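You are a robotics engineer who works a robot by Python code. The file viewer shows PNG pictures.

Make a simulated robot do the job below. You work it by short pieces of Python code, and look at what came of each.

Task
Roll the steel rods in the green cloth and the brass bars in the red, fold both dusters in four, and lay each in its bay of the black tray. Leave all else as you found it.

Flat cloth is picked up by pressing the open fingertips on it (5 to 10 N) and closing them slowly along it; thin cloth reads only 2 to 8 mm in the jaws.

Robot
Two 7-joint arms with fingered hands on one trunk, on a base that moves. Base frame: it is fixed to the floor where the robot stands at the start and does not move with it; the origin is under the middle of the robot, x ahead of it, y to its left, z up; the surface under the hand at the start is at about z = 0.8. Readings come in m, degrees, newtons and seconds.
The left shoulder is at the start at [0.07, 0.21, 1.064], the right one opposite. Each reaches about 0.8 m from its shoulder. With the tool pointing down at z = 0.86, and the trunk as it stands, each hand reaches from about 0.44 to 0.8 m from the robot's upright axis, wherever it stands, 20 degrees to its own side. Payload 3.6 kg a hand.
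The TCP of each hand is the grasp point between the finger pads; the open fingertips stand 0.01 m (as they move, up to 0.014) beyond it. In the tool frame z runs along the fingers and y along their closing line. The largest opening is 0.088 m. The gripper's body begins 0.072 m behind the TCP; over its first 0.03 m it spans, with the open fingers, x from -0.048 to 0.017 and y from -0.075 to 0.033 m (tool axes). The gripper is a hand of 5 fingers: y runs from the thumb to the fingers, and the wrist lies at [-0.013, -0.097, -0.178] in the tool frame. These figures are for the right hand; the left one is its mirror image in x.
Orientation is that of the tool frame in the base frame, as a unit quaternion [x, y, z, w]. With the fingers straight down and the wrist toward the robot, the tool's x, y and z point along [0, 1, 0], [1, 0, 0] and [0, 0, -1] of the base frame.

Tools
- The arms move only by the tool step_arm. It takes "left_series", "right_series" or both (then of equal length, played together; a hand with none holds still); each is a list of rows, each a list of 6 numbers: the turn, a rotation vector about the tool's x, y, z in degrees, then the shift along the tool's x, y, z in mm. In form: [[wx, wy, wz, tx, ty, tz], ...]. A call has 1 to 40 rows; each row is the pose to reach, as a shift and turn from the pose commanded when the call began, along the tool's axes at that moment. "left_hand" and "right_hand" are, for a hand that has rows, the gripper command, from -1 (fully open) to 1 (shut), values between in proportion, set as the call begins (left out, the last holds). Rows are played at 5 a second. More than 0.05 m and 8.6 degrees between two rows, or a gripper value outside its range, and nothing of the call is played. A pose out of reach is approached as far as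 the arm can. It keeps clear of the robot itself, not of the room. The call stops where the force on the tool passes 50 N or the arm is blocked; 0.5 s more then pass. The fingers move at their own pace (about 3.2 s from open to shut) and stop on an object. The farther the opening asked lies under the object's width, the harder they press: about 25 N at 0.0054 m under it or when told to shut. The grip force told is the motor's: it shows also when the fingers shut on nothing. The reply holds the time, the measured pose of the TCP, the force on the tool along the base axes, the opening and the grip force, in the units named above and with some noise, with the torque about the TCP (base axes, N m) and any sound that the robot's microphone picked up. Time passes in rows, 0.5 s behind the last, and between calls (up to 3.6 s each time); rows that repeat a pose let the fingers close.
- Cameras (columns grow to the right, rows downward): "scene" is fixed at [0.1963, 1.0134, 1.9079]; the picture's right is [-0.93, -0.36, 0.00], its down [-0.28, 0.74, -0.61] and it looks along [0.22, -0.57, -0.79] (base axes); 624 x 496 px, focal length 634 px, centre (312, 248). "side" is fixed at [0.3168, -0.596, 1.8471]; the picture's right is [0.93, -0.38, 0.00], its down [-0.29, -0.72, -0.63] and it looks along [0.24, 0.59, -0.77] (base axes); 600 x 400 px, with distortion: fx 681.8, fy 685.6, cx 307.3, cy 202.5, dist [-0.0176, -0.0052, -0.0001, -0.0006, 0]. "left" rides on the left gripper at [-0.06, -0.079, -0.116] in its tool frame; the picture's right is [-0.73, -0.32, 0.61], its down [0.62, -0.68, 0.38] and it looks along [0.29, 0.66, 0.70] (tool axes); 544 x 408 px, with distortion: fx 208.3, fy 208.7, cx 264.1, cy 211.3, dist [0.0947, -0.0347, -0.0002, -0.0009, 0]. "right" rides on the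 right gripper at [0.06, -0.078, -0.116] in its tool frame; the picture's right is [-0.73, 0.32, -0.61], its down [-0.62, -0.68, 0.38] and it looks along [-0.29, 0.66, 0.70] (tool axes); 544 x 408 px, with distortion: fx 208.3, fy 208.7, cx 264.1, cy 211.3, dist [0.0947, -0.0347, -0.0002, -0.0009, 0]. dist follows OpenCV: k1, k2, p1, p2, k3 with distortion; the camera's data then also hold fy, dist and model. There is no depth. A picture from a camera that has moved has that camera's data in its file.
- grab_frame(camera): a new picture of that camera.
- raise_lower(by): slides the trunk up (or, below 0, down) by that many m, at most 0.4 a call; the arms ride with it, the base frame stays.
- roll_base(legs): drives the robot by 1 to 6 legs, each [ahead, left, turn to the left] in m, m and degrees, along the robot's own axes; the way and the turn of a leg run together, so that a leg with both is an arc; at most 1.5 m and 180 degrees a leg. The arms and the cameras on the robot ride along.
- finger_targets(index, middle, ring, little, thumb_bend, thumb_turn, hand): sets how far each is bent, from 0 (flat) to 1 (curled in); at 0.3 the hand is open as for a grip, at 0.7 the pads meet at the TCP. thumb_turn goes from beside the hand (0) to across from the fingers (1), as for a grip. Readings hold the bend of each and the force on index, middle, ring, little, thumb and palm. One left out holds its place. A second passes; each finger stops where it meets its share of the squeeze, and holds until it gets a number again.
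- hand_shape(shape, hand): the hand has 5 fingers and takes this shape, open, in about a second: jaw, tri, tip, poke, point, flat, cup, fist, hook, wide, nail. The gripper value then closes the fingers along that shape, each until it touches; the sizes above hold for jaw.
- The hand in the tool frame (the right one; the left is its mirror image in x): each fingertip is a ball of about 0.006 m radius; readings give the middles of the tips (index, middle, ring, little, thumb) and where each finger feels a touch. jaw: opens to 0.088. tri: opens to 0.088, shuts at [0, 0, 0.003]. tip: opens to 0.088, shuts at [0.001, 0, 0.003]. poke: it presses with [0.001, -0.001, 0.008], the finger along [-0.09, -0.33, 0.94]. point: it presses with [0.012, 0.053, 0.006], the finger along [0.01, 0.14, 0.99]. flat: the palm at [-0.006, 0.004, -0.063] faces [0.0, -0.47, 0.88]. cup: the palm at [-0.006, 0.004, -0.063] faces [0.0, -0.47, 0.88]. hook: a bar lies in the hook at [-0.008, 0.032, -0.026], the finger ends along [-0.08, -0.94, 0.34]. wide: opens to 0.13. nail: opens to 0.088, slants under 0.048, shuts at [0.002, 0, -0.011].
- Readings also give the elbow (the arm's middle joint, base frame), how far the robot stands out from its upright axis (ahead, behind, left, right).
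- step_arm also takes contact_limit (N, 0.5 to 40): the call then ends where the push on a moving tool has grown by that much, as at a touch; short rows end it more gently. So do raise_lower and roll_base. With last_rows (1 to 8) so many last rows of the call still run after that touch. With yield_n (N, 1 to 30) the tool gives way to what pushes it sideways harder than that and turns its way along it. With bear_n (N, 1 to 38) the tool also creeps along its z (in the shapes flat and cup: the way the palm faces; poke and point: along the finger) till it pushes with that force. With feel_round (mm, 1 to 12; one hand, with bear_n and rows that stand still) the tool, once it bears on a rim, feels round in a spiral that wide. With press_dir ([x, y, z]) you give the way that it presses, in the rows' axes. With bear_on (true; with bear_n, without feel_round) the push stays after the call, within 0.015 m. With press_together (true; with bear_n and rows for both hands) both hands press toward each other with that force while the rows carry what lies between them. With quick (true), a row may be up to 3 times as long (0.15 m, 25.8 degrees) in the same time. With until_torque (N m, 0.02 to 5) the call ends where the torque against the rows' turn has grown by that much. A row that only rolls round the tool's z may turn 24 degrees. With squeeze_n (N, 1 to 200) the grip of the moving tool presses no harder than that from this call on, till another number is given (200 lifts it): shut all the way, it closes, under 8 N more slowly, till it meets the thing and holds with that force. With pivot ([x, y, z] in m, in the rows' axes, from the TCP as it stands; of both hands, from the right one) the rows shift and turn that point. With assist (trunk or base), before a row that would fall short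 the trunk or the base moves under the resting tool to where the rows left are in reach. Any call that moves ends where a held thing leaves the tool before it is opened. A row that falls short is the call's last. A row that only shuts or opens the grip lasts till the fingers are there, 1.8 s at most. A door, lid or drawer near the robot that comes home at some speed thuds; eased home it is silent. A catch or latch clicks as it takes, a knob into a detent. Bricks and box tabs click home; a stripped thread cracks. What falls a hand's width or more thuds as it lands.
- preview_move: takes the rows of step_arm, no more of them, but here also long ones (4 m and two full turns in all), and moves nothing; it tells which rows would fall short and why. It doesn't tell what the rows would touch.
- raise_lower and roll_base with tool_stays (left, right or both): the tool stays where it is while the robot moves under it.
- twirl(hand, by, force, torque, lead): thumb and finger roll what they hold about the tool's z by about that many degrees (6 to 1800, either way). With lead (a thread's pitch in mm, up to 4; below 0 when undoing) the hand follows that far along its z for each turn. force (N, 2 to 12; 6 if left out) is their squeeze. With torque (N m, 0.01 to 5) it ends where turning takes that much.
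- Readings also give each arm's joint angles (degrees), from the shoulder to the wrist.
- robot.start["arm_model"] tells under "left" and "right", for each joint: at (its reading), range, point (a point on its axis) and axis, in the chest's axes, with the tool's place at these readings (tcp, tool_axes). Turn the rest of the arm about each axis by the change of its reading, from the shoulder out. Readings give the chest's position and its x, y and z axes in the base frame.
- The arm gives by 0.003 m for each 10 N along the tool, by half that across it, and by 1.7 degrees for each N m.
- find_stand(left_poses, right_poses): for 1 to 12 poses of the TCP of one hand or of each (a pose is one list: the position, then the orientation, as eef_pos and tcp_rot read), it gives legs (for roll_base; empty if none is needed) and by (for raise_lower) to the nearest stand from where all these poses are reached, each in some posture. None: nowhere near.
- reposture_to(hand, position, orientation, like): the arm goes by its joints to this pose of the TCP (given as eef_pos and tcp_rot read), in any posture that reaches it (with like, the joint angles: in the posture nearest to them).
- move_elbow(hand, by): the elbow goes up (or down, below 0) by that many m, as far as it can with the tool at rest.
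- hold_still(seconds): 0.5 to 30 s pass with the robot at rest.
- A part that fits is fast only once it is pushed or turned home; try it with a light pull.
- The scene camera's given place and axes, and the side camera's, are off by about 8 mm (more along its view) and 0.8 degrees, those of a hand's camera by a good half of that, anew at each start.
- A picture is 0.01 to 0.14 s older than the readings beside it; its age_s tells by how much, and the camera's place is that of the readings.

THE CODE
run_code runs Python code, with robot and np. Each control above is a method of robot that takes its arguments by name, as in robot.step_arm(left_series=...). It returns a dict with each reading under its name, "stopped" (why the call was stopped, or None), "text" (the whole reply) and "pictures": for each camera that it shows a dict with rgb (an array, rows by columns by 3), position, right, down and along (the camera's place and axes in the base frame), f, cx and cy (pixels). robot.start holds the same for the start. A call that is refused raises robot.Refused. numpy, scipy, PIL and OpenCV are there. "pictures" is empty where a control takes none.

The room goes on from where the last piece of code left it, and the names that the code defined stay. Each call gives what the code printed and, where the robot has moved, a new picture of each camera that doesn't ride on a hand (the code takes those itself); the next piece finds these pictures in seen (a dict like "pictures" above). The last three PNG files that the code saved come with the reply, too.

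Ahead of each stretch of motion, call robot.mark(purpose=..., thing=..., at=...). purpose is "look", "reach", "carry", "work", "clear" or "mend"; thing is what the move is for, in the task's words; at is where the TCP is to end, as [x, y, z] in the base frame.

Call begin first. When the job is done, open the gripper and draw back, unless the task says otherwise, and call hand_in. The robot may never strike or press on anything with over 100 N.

Request:
begin()

```text
The code runs in /workdir/runs/start0.
clock: 0.0
left_eef_pos: [0.4152, 0.3511, 0.9716]
left_tcp_rot: [0.707, 0.707, -0.001, 0.0]
left_wrist_force: [0.0, 0.0, 0.0]
left_ft_torque: [0.0, 0.0, 0.0]
left_width: 0.0876
left_finger_force: 0.1
left_shape: jaw
left_bend: [0.3, 0.3, 0.3, 0.3, 0.3, 0.97]
left_finger forces: [0.1, 0.0, 0.0, 0.1, 0.0, 0.0]
left_fingertips: [[-0.005, 0.0489, 0.0024], [0.0088, 0.05, 0.003], [0.023, 0.0503, 0.0], [0.0357, 0.0477, -0.0162], [0.0, -0.0503, 0.0009]]
left_joint angles: [-52.9, 86.8, 72.9, 130.8, 78.7, -77.2, 38.8]
left_elbow: [0.084, 0.518, 1.063]
right_eef_pos: [0.5553, -0.1211, 0.942]
right_tcp_rot: [0.707, 0.707, 0.0, 0.0]
right_wrist_force: [0.0, 0.0, 0.0]
right_ft_torque: [0.0, 0.0, 0.0]
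right_width: 0.0876
right_finger_force: 0.0
right_shape: jaw
right_bend: [0.3, 0.3, 0.3, 0.3, 0.3, 0.97]
right_finger forces: [0.0, 0.1, 0.0, 0.0, 0.0, 0.1]
right_fingertips: [[0.0042, 0.049, 0.0012], [-0.0087, 0.0499, 0.0033], [-0.0231, 0.0503, -0.0005], [-0.0353, 0.0481, -0.0159], [0.0004, -0.0496, 0.0005]]
right_joint angles: [112.8, 39.6, -107.9, 108.3, -110.2, 68.6, -105.7]
right_elbow: [0.308, -0.385, 1.154]
trunk travel left (down, up): [-0.599, 0.341]
robot x, y, heading: [0.0004, 0.0034, -0.1]
stands out: [0.62, 0.27, 0.58, 0.45]
chest position: [0.0024, 0.0009, 1.0636]
chest axes: [[1.0, 0.0, -0.0023], [0.0, 1.0, -0.0008], [0.0023, 0.0008, 1.0]]
at 0 s; pictures: scene, side
```

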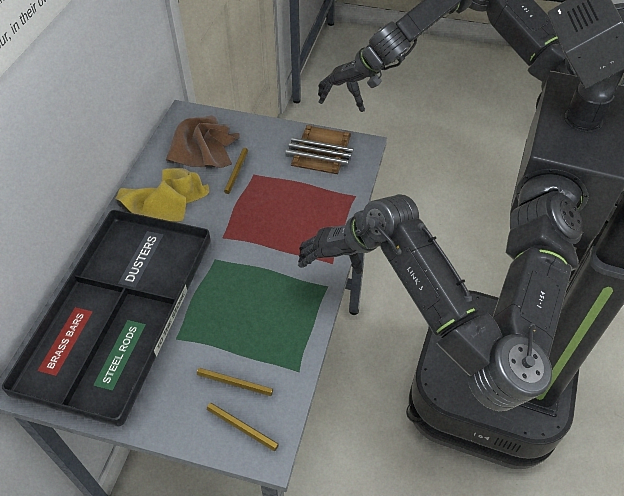

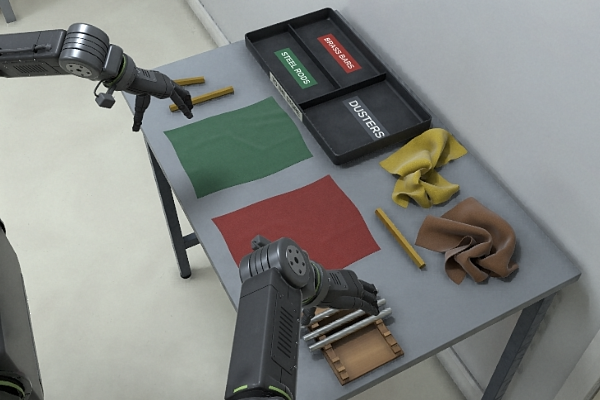

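```python
import numpy as np, cv2
from PIL import Image
print(robot.start.keys())
for k,v in robot.start['pictures'].items():
    print(k,{a:b for a,b in v.items() if a!='rgb'})
print(robot.start['arm_model'])
print([m for m in dir(robot) if not m.startswith('_')])
for k,v in robot.start['pictures'].items():
    Image.fromarray(v['rgb']).resize((v['rgb'].shape[1]*3,v['rgb'].shape[0]*3),Image.LANCZOS).save(f'{k}0.png')
```

```text
dict_keys(['stopped', 'text', 'clock', 'left_eef_pos', 'left_tcp_rot', 'left_wrist_force', 'left_ft_torque', 'left_width', 'left_finger_force', 'left_shape', 'left_bend', 'left_finger forces', 'left_fingertips', 'left_joint angles', 'left_elbow', 'right_eef_pos', 'right_tcp_rot', 'right_wrist_force', 'right_ft_torque', 'right_width', 'right_finger_force', 'right_shape', 'right_bend', 'right_finger forces', 'right_fingertips', 'right_joint angles', 'right_elbow', 'trunk travel left (down, up)', 'robot x, y, heading', 'stands out', 'chest position', 'chest axes', 'pictures', 'arm_model'])
scene {'position': array([0.1963, 1.0134, 1.9079]), 'right': array([-0.9347, -0.3553,  0.    ]), 'down': array([-0.2808,  0.7387, -0.6128]), 'along': array([ 0.2177, -0.5728, -0.7903]), 'f': 634.0, 'cx': 312.0, 'cy': 248.0, 'age_s': 0.105}
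right {'position': array([ 0.4769, -0.0619,  1.0583]), 'right': array([ 0.323 , -0.7267,  0.6064]), 'down': array([-0.6812, -0.6232, -0.3841]), 'along': array([ 0.657 , -0.289 , -0.6962]), 'f': 208.3, 'cx': 264.1, 'cy': 211.3, 'fy': 208.7, 'dist': array([ 0.0947, -0.0347, -0.0002, -0.0009,  0.    ]), 'model': 'radial', 'age_s': 0.104}
left {'position': array([0.3368, 0.2901, 1.0881]), 'right': array([-0.3239, -0.7255, -0.6072]), 'down': array([-0.6815,  0.6241, -0.3821]), 'along': array([ 0.6562,  0.2901, -0.6966]), 'f': 208.3, 'cx': 264.1, 'cy': 211.3, 'fy': 208.7, 'dist': array([ 0.0947, -0.0347, -0.0002, -0.0009,  0.    ]), 'model': 'radial', 'age_s': 0.097}
side {'position': array([ 0.3168, -0.596 ,  1.8471]), 'right': array([ 0.9258, -0.3781,  0.    ]), 'down': array([-0.2927, -0.7167, -0.633 ]), 'along': array([ 0.2393,  0.586 , -0.7742]), 'f': 681.8, 'cx': 307.3, 'cy': 202.5, 'fy': 685.6, 'dist': array([-0.0176, -0.0052, -0.0001, -0.0006,  0.    ]), 'model': 'radial', 'age_s': 0.099}
{'left': {'at': [-52.85, 86.81, 72.85, 130.76, 78.72, -77.16, 38.83], 'range': [[-66.0, 170.0], [-23.0, 147.0], [-147.0, 147.0], [2.0, 144.0], [-164.0, 164.0], [-81.0, 81.0], [-172.0, 172.0]], 'point': [[0.0676, 0.1415, 0.0004], [0.0676, 0.2094, 0.0005], [0.0635, 0.3013, -0.0026], [0.0813, 0.5173, 0.0004], [0.167, 0.4833, 0.0324], [0.3134, 0.3621, 0.0882], [0.3466, 0.3621, 0.0443]], 'axis': [[0.0, -1.0, -0.0008], [0.6056, 0.0007, -0.7957], [0.0443, -0.9985, 0.0329], [0.3445, -0.0156, -0.9387], [-0.7393, 0.6117, -0.2815], [-0.5, -0.7787, -0.379], [-0.6041, 0.0001, 0.7969]], 'slides': [False, False, False, False, False, False, False], 'tcp': [0.4108, 0.3495, -0.0894], 'tool_axes': [[0.0004, 1.0, 0.0002], [1.0, -0.0004, 0.0028], [0.0028, 0.0002, -1.0]]}, 'right': {'at': [112.82, 39.61, -107.93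, 108.32, -110.19, 68.56, -105.67], 'range': [[-66.0, 170.0], [-23.0, 147.0], [-147.0, 147.0], [2.0, 144.0], [-164.0, 164.0], [-81.0, 81.0], [-172.0, 172.0]], 'point': [[0.0676, -0.1432, 0.0002], [0.0676, -0.2112, 0.0001], [0.1329, -0.2699, 0.0277], [0.305, -0.3855, 0.0908], [0.37, -0.3129, 0.0857], [0.4535, -0.1354, 0.0583], [0.4867, -0.1354, 0.0145]], 'axis': [[0.0, -1.0, -0.0008], [0.3899, 0.0008, -0.9208], [0.7094, -0.6379, 0.2998], [-0.1902, 0.2364, 0.9529], [0.4213, 0.8963, -0.1383], [-0.7666, 0.2705, -0.5823], [0.605, 0.0007, -0.7962]], 'slides': [False, False, False, False, False, False, False], 'tcp': [0.5511, -0.1227, -0.1191], 'tool_axes': [[0.0, 1.0, 0.0008], [1.0, 0.0, 0.004], [0.004, 0.0008, -1.0]]}}
['Refused', 'start']
at 0 s; pictures: right0.png, left0.png, side0.png
```

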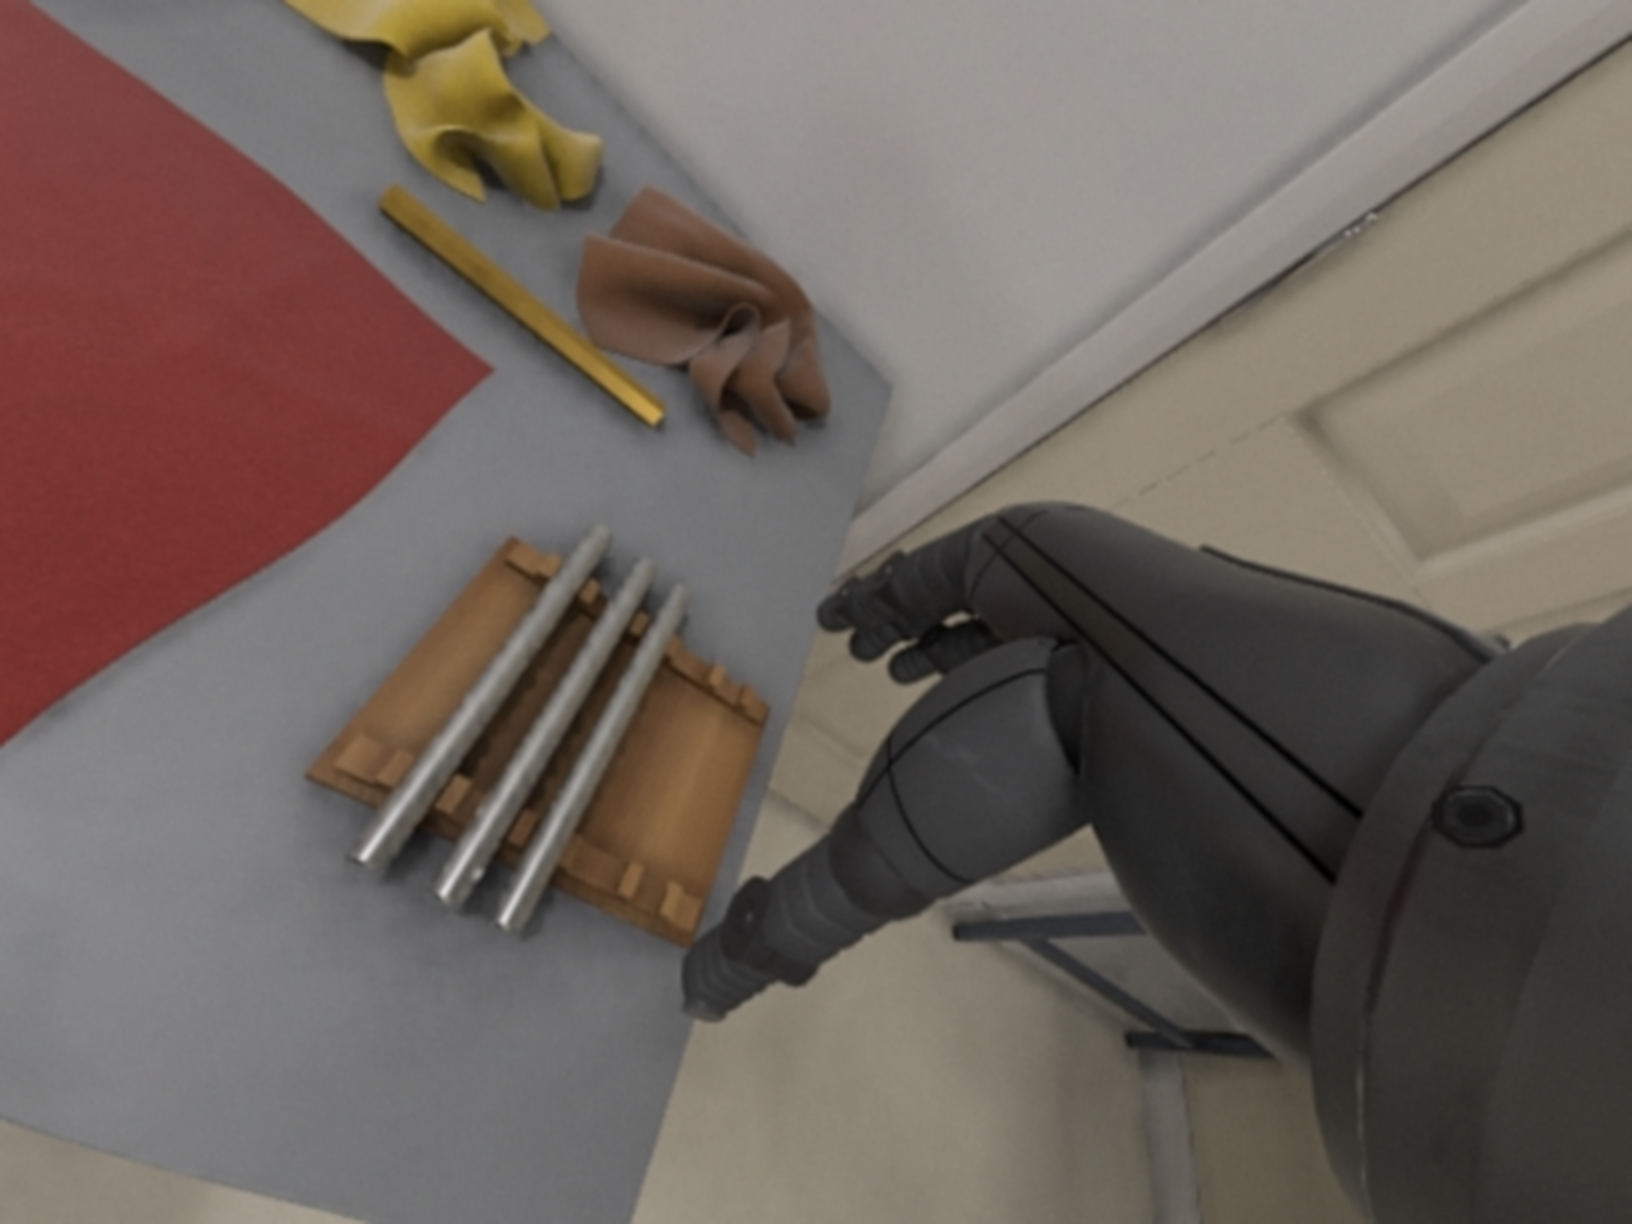

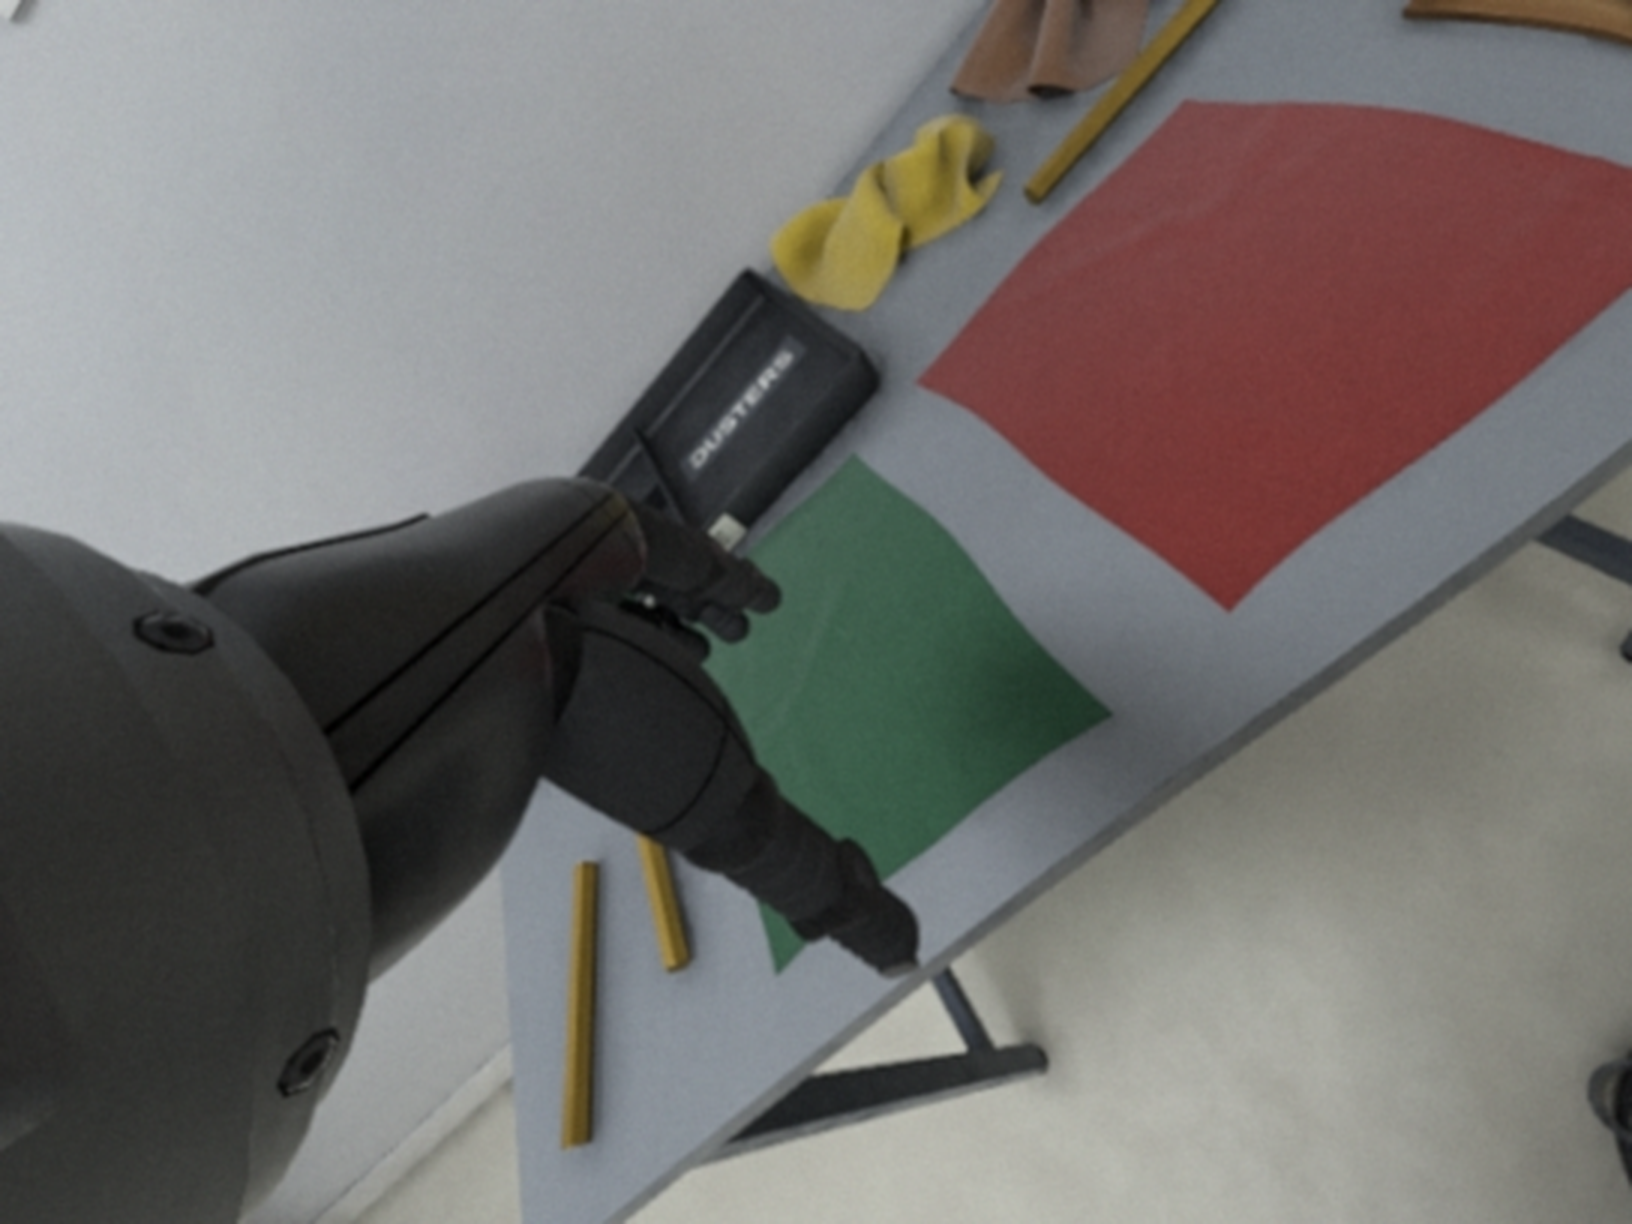

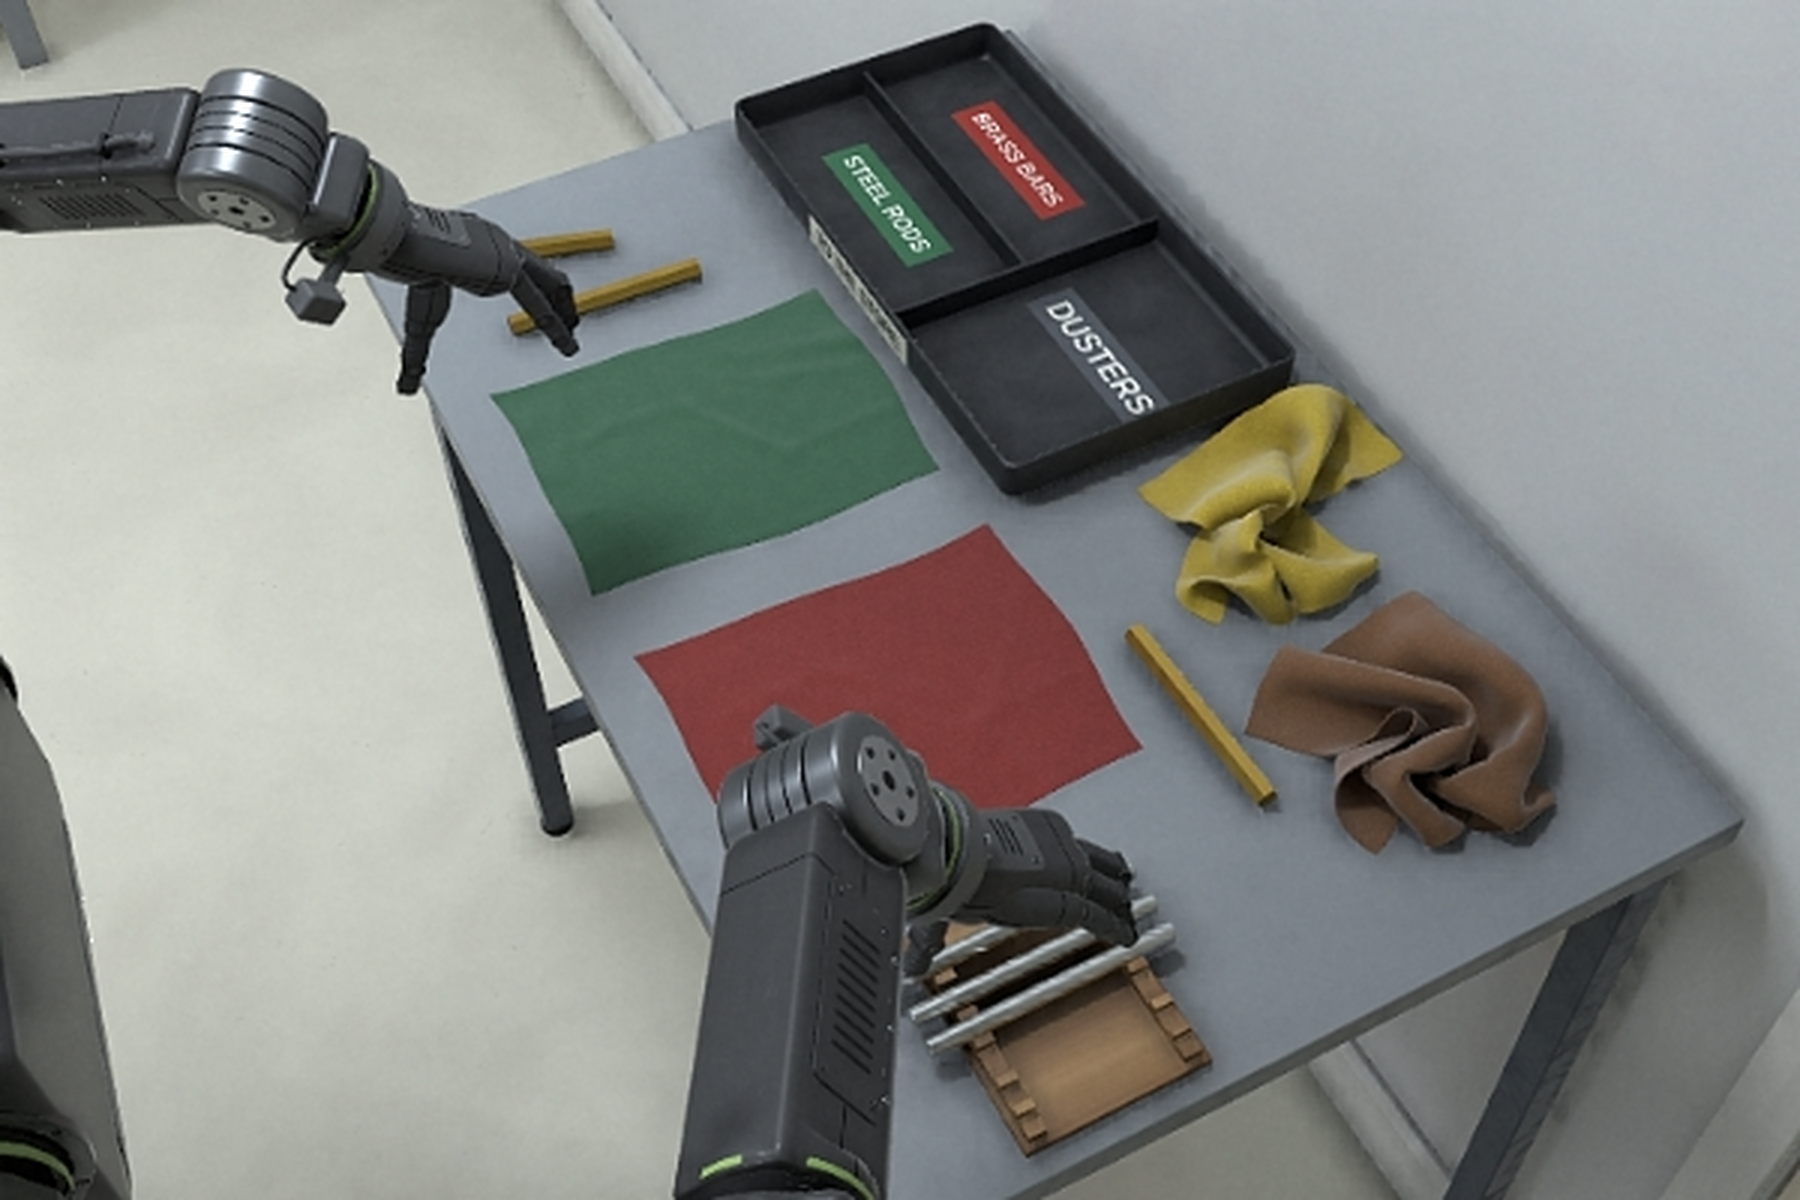

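View /workdir/runs/start0/scene0.png

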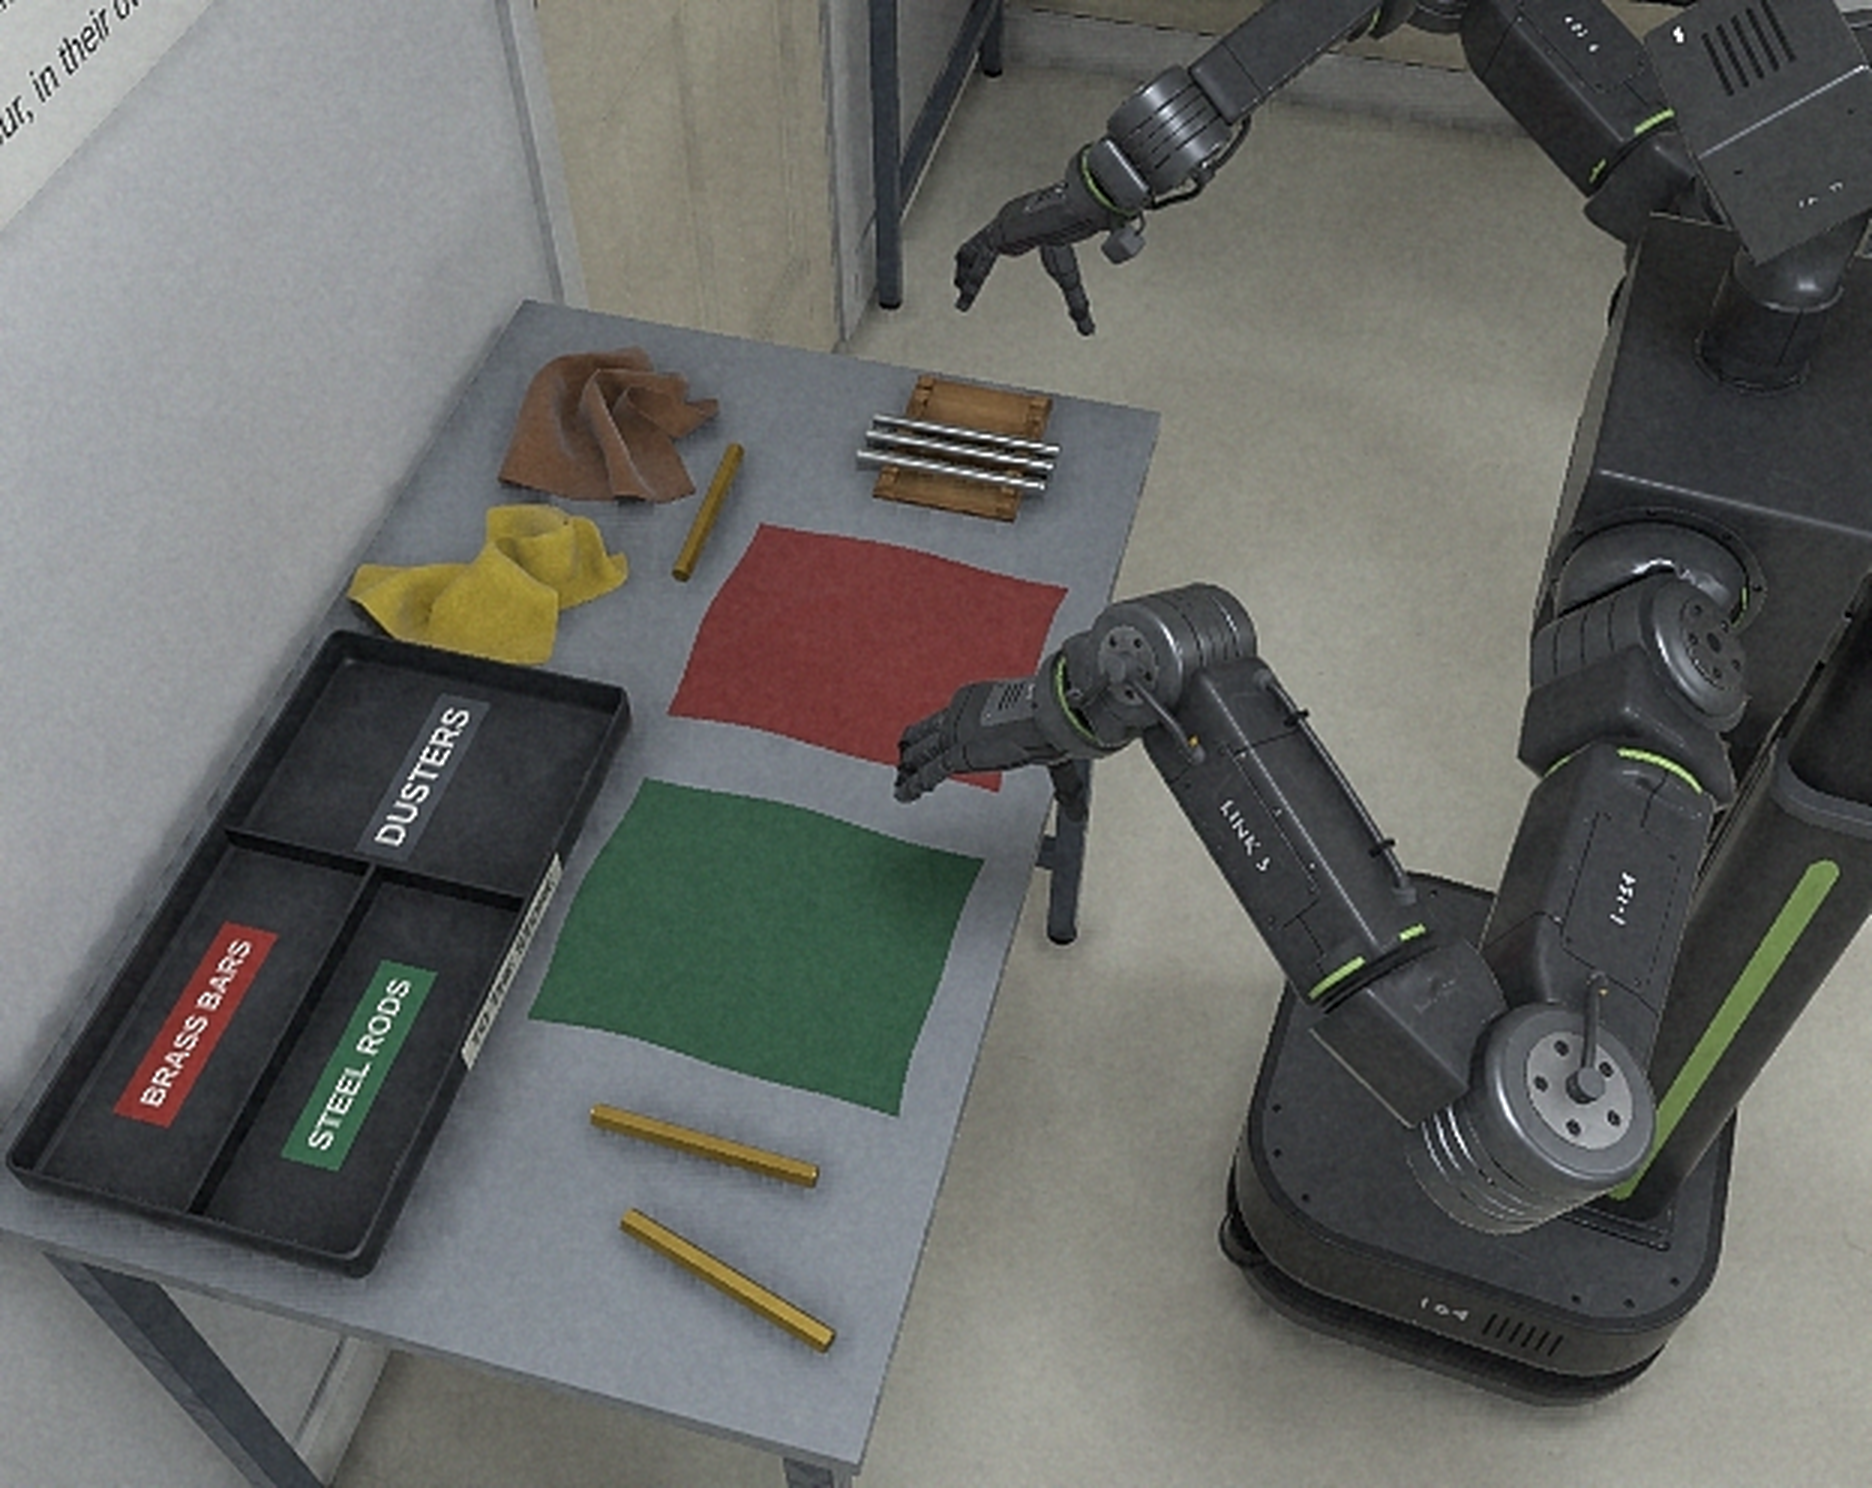

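```python
from scipy.spatial.transform import Rotation as Rot
from scipy.optimize import least_squares
np.set_printoptions(precision=4,suppress=True,linewidth=160)
P0=robot.start['pictures']
def Kd(c):
    K=np.array([[c['f'],0,c['cx']],[0,c.get('fy',c['f']),c['cy']],[0,0,1.]])
    return K,np.array(c.get('dist',np.zeros(5)),float)
def Rc(c): return np.array([c['right'],c['down'],c['along']],float)
def proj(c,P):
    P=np.atleast_2d(P).astype(float); K,d=Kd(c)
    q=(P-c['position'])@Rc(c).T
    x=q[:,0]/q[:,2]; y=q[:,1]/q[:,2]; r2=x*x+y*y
    f=1+d[0]*r2+d[1]*r2*r2+d[4]*r2**3
    xd=x*f+2*d[2]*x*y+d[3]*(r2+2*x*x); yd=y*f+d[2]*(r2+2*y*y)+2*d[3]*x*y
    uv=np.c_[K[0,0]*xd+K[0,2],K[1,1]*yd+K[1,2]]
    uv[(q[:,2]<0.01)|(r2>2.9)]=-1e4
    return uv
def ray(c,uv):
    K,d=Kd(c)
    n=cv2.undistortPointsIter(np.array(uv,float).reshape(-1,1,2),K,d,None,None,(3,100,1e-9)).reshape(-1,2)
    v=np.c_[n,np.ones(len(n))]@Rc(c)
    return v/np.linalg.norm(v,axis=1,keepdims=True)
def onz(c,uv,z):
    v=ray(c,uv); t=(z-c['position'][2])/v[:,2]
    return c['position']+v*t[:,None]
def tri(obs):
    A=np.zeros((3,3));b=np.zeros(3)
    for c,uv in obs:
        v=ray(c,uv)[0];M=np.eye(3)-np.outer(v,v);A+=M;b+=M@c['position']
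    p=np.linalg.solve(A,b)
    return p,[np.round(proj(c,p)[0]-np.array(uv),1) for c,uv in obs]
def s3(u,v,s=3): return ((u+.5)/s-.5,(v+.5)/s-.5)
pts={
'g_nl':dict(scene=(899,1115),side=(491,395),left=(779,975)),
'g_nr':dict(scene=(984,859),side=(594,596),left=(1113,713)),
'g_fr':dict(scene=(645,779),side=(940,468),left=(855,454)),
'g_fl':dict(scene=(528,1017),side=(814,290)),
'r_nl':dict(scene=(1000,791),side=(634,657),left=(1229,612)),
'r_fl':dict(scene=(668,714),side=(987,523),left=(917,381)),
'r_fr':dict(scene=(761,523),side=(1143,748),left=(1184,100),right=(495,371)),
't_fr':dict(scene=(525,299),side=(1744,820),right=(893,385)),
'rack_nr':dict(scene=(1053,396),side=(1029,1153),right=(693,945)),
'rack_fr':dict(scene=(920,376),side=(1212,1060),right=(769,712)),
'rack_fl':dict(scene=(874,493),right=(511,537),left=(1404,12)),
'rack_nl':dict(scene=(1015,518),right=(305,774)),
}
for k,o in pts.items():
    print(k,*tri([(P0[c],s3(*uv)) for c,uv in o.items()]))
    print('    ',{c:onz(P0[c],s3(*uv),0.8)[0][:2] for c,uv in o.items()})
```

```text
g_nl [0.4262 0.4974 0.8001] [array([-3.7, -2.3]), array([0. , 0.3]), array([1.7, 6.3])]
     {'scene': array([0.4177, 0.4993]), 'side': array([0.4263, 0.4982]), 'left': array([0.4349, 0.4973])}
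g_nr [0.4421 0.291  0.7993] [array([-3. , -1.8]), array([-0.2, -0.4]), array([4.2, 4.9])]
     {'scene': array([0.4344, 0.2936]), 'side': array([0.4421, 0.2891]), 'left': array([0.4498, 0.2909])}
g_fr [0.6965 0.3097 0.7991] [array([-2. , -2.6]), array([-1.4,  0.5]), array([0.6, 2.2])]
     {'scene': array([0.6888, 0.3151]), 'side': array([0.6993, 0.3091]), 'left': array([0.702, 0.308])}
g_fl [0.6794 0.5179 0.7955] [array([-1.4, -0.7]), array([-1.2,  0.8])]
     {'scene': array([0.674 , 0.5203]), 'side': array([0.6813, 0.5146])}
r_nl [0.4512 0.2317 0.7998] [array([-2.9, -1.5]), array([-0.5, -0.5]), array([5., 4.])]
     {'scene': array([0.4439, 0.2336]), 'side': array([0.4516, 0.23  ]), 'left': array([0.4586, 0.2318])}
r_fl [0.7064 0.2492 0.8001] [array([-1.7, -2.5]), array([-1.3,  0.6]), array([0.4, 2.3])]
     {'scene': array([0.6996, 0.2544]), 'side': array([0.7095, 0.2496]), 'left': array([0.7128, 0.2466])}
r_fr [0.7257 0.0398 0.7964] [array([-2.2, -2.3]), array([-0. ,  1.4]), array([2.7, 0.7]), array([-4.3, -2.3])]
     {'scene': array([0.7157, 0.0483]), 'side': array([0.7257, 0.0404]), 'left': array([0.7278, 0.0426]), 'right': array([0.7246, 0.0331])}
t_fr [ 1.0416 -0.1484  0.7944] [array([-1. , -2.8]), array([-1.3,  2.3]), array([-2.2, -0.6])]
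     {'scene': array([ 1.029, -0.133]), 'side': array([ 1.043 , -0.1475]), 'right': array([ 1.0369, -0.1528])}
rack_nr [ 0.5467 -0.1813  0.8038] [array([-1. , -1.8]), array([-0.9,  1.7]), array([-3.8, -0.1])]
     {'scene': array([ 0.5432, -0.1797]), 'side': array([ 0.55  , -0.1777]), 'right': array([ 0.5499, -0.188 ])}
rack_fr [ 0.6638 -0.1695  0.8005] [array([-0.7, -2.1]), array([-1.2,  2.3]), array([-3. , -1.4])]
     {'scene': array([ 0.6592, -0.163 ]), 'side': array([ 0.6676, -0.1662]), 'right': array([ 0.6657, -0.1755])}
rack_fl [ 0.6518 -0.022   0.7978] [array([-2.4, -1.8]), array([-3.4, -0.2]), array([4.2, 0.6])]
     {'scene': array([ 0.6429, -0.0161]), 'right': array([ 0.6532, -0.0253]), 'left': array([ 0.6563, -0.0198])}
rack_nl [ 0.531  -0.0363  0.7941] [array([-1.5, -0.6]), array([-3.3,  3.7])]
     {'scene': array([ 0.5252, -0.0302]), 'right': array([ 0.5338, -0.0365])}
at 0 s; pictures: none, as the robot has not moved
```

```python
import time,copy
def avg(cam,n=8):
    fs=[robot.grab_frame(camera=cam) for _ in range(n)]
    fs=[f['pictures'][cam] if 'pictures' in f else f for f in fs]
    c=dict(fs[-1]); c['rgb']=np.mean([f['rgb'].astype(np.float32) for f in fs],0)
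    return c
t=time.time()
A0={k:avg(k,6) for k in ['scene','side','left','right']}
print(time.time()-t)
def crop(c,box,s=6,g=1.0,name=None):
    x0,y0,x1,y1=box
    im=np.clip(255*(np.clip(c['rgb'][y0:y1,x0:x1],0,255)/255.)**g,0,255).astype(np.uint8)
    im=cv2.resize(im,None,fx=s,fy=s,interpolation=cv2.INTER_CUBIC)
    if name: Image.fromarray(im).save(name)
    return im
crop(A0['right'],(90,160,270,330),7,.8,'a.png');crop(A0['scene'],(275,115,365,185),12,.8,'b.png');crop(A0['side'],(290,285,415,395),10,.8,'c.png')
for uv in [(0,75),(70,0),(0,0)]:
    v=ray(P0['scene'],uv)[0];p=P0['scene']['position'];print(p+v*(1.03-p[0])/v[0])
```

```text
8.006954669952393
[1.03   0.3508 1.2192]
[1.03   0.1288 1.2371]
[1.03   0.2862 1.325 ]
at 0 s; pictures: a.png, b.png, c.png
```

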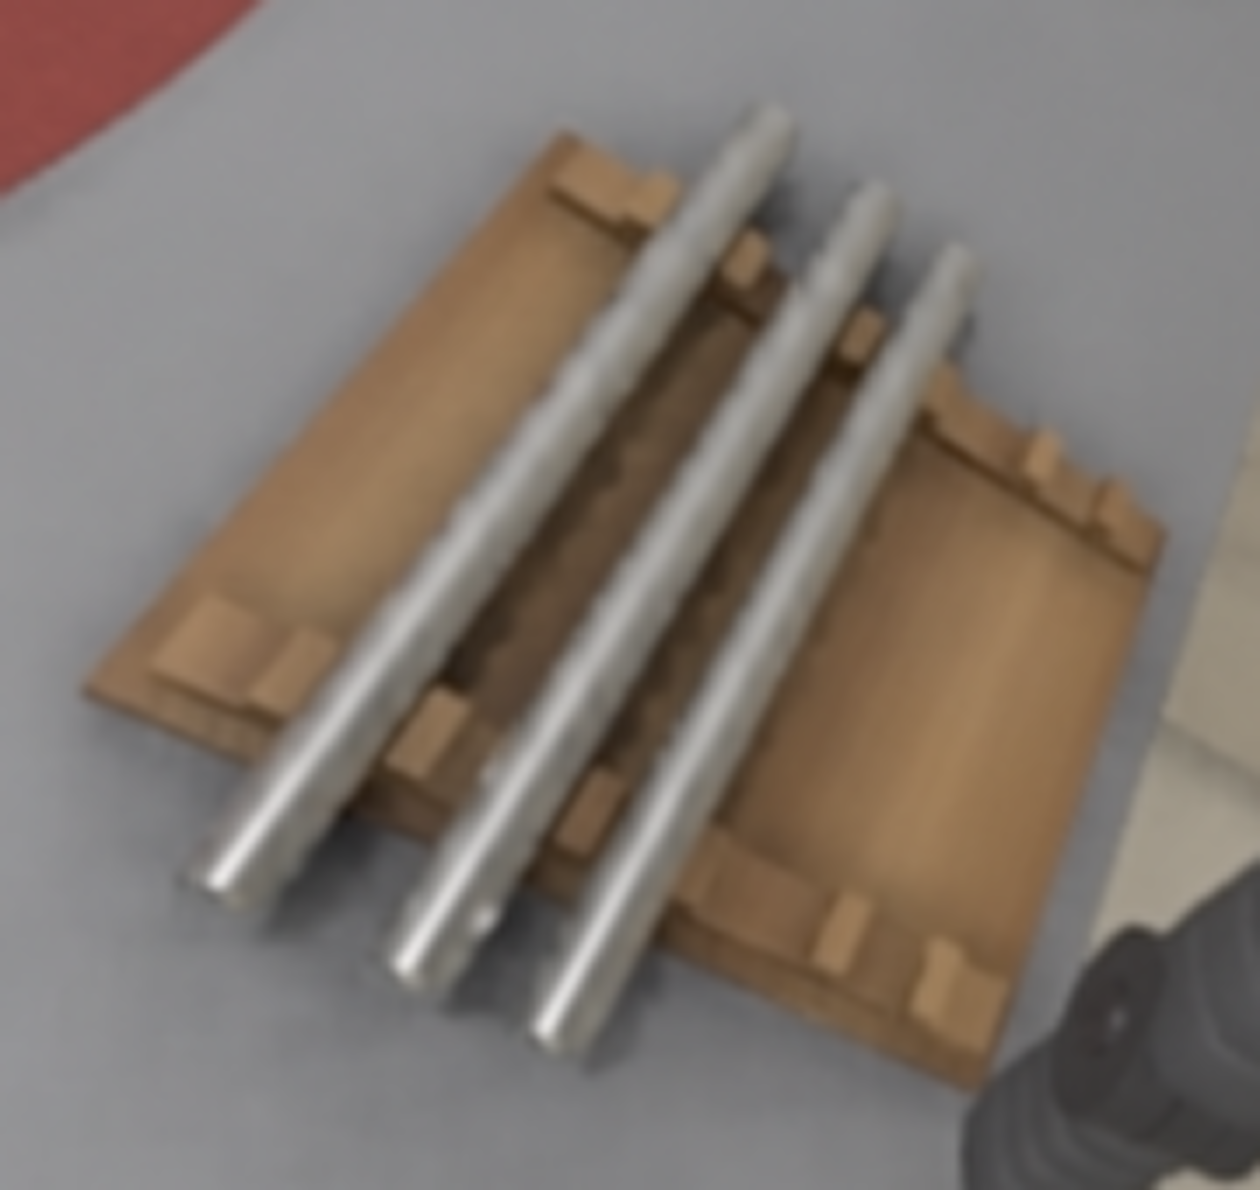

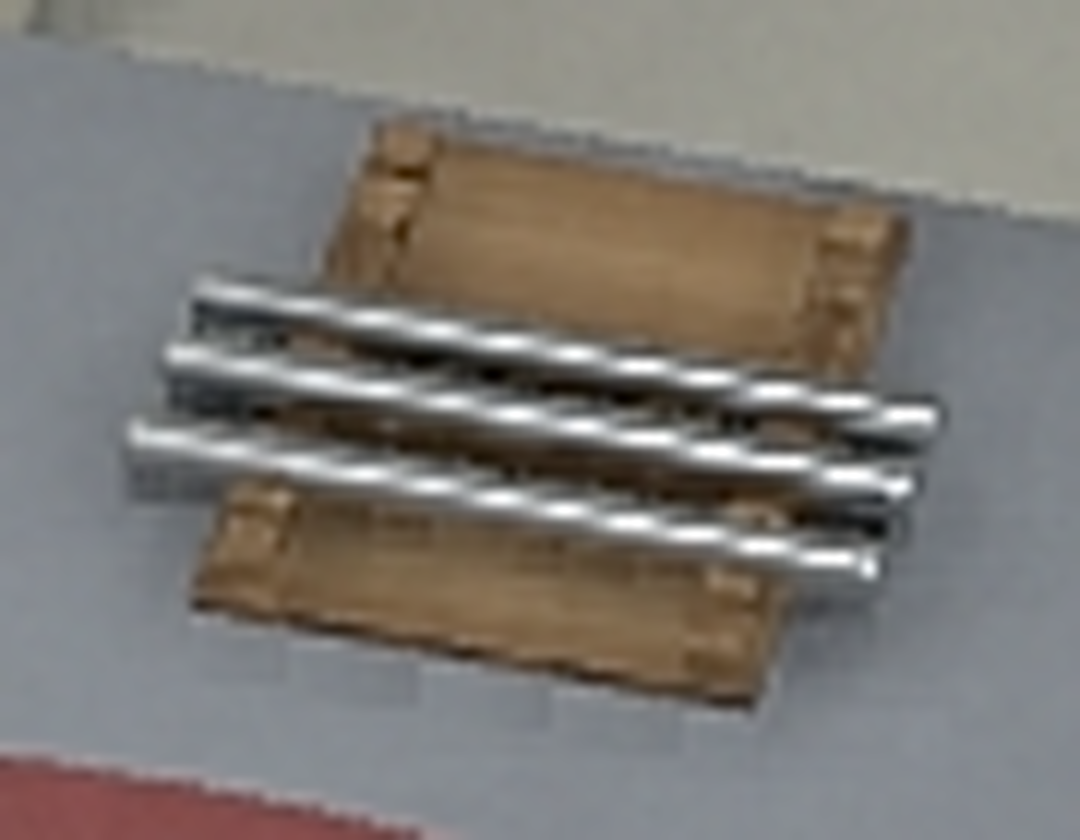

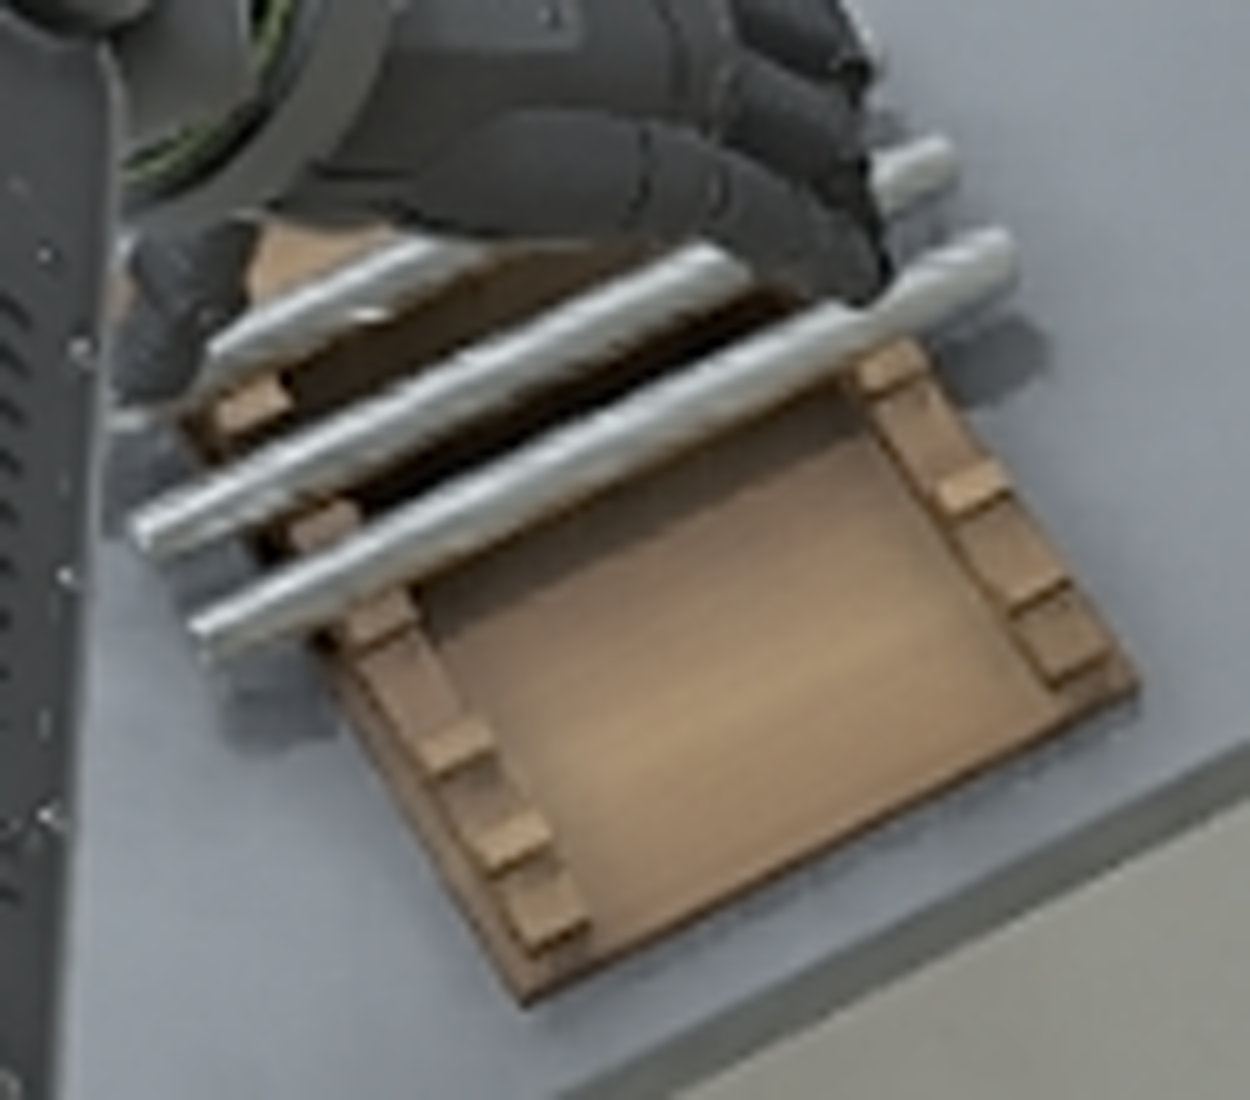

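```python
S=robot.start
def tip_world(s,h,i):
    return np.array(s[h+'_eef_pos'])+Rot.from_quat(s[h+'_tcp_rot']).apply(np.array(s[h+'_fingertips'][i]))
# draw predicted tips
ims=[]
for cam,h in [('scene','right'),('scene','left'),('side','left'),('side','right'),('left','left'),('right','right')]:
    c=A0[cam]; T=np.array([tip_world(S,h,i) for i in range(5)]); uv=proj(c,T)
    m=((uv.max(0)+uv.min(0))/2).astype(int); hw=40 if cam in('scene','side') else 80; s=600//(2*hw)
    box=(m[0]-hw,m[1]-hw,m[0]+hw,m[1]+hw); s=7.5 if hw==40 else 3.75
    im=crop(c,box,s,.6)
    for i,p in enumerate(uv):
        q=((p-box[:2]+.5)*s-.5); r=0.006*c['f']/((T[i]-c['position'])@c['along'])*s
        cv2.circle(im,tuple(int(round(a)) for a in q),int(r),(255,0,0),1)
    print(cam,h,box,s,uv.round(1).tolist()); ims.append(im)
Image.fromarray(np.vstack([np.hstack(ims[:3]),np.hstack(ims[3:])])).save('a.png')
```

```text
scene right (np.int64(300), np.int64(53), np.int64(380), np.int64(133)) 7.5 [[320.6, 97.2], [322.1, 94.6], [324.0, 89.6], [326.7, 81.6], [360.7, 105.7]]
scene left (np.int64(285), np.int64(220), np.int64(365), np.int64(300)) 7.5 [[304.9, 251.8], [301.7, 257.4], [298.7, 262.1], [297.3, 262.5], [354.6, 268.7]]
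side left (np.int64(122), np.int64(69), np.int64(202), np.int64(149)) 7.5 [[189.1, 114.6], [187.6, 109.9], [185.5, 103.9], [181.1, 93.5], [135.7, 126.5]]
side right (np.int64(298), np.int64(269), np.int64(378), np.int64(349)) 7.5 [[362.4, 297.8], [366.4, 305.0], [370.9, 311.3], [373.8, 313.2], [304.1, 321.0]]
left left (np.int64(171), np.int64(185), np.int64(331), np.int64(345)) 3.75 [[253.1, 204.0], [242.3, 213.2], [229.1, 221.5], [206.0, 226.2], [296.5, 327.1]]
right right (np.int64(195), np.int64(183), np.int64(355), np.int64(343)) 3.75 [[275.4, 202.8], [284.4, 212.3], [298.5, 220.3], [320.7, 224.4], [229.8, 324.3]]
at 0 s; pictures: a.png
```

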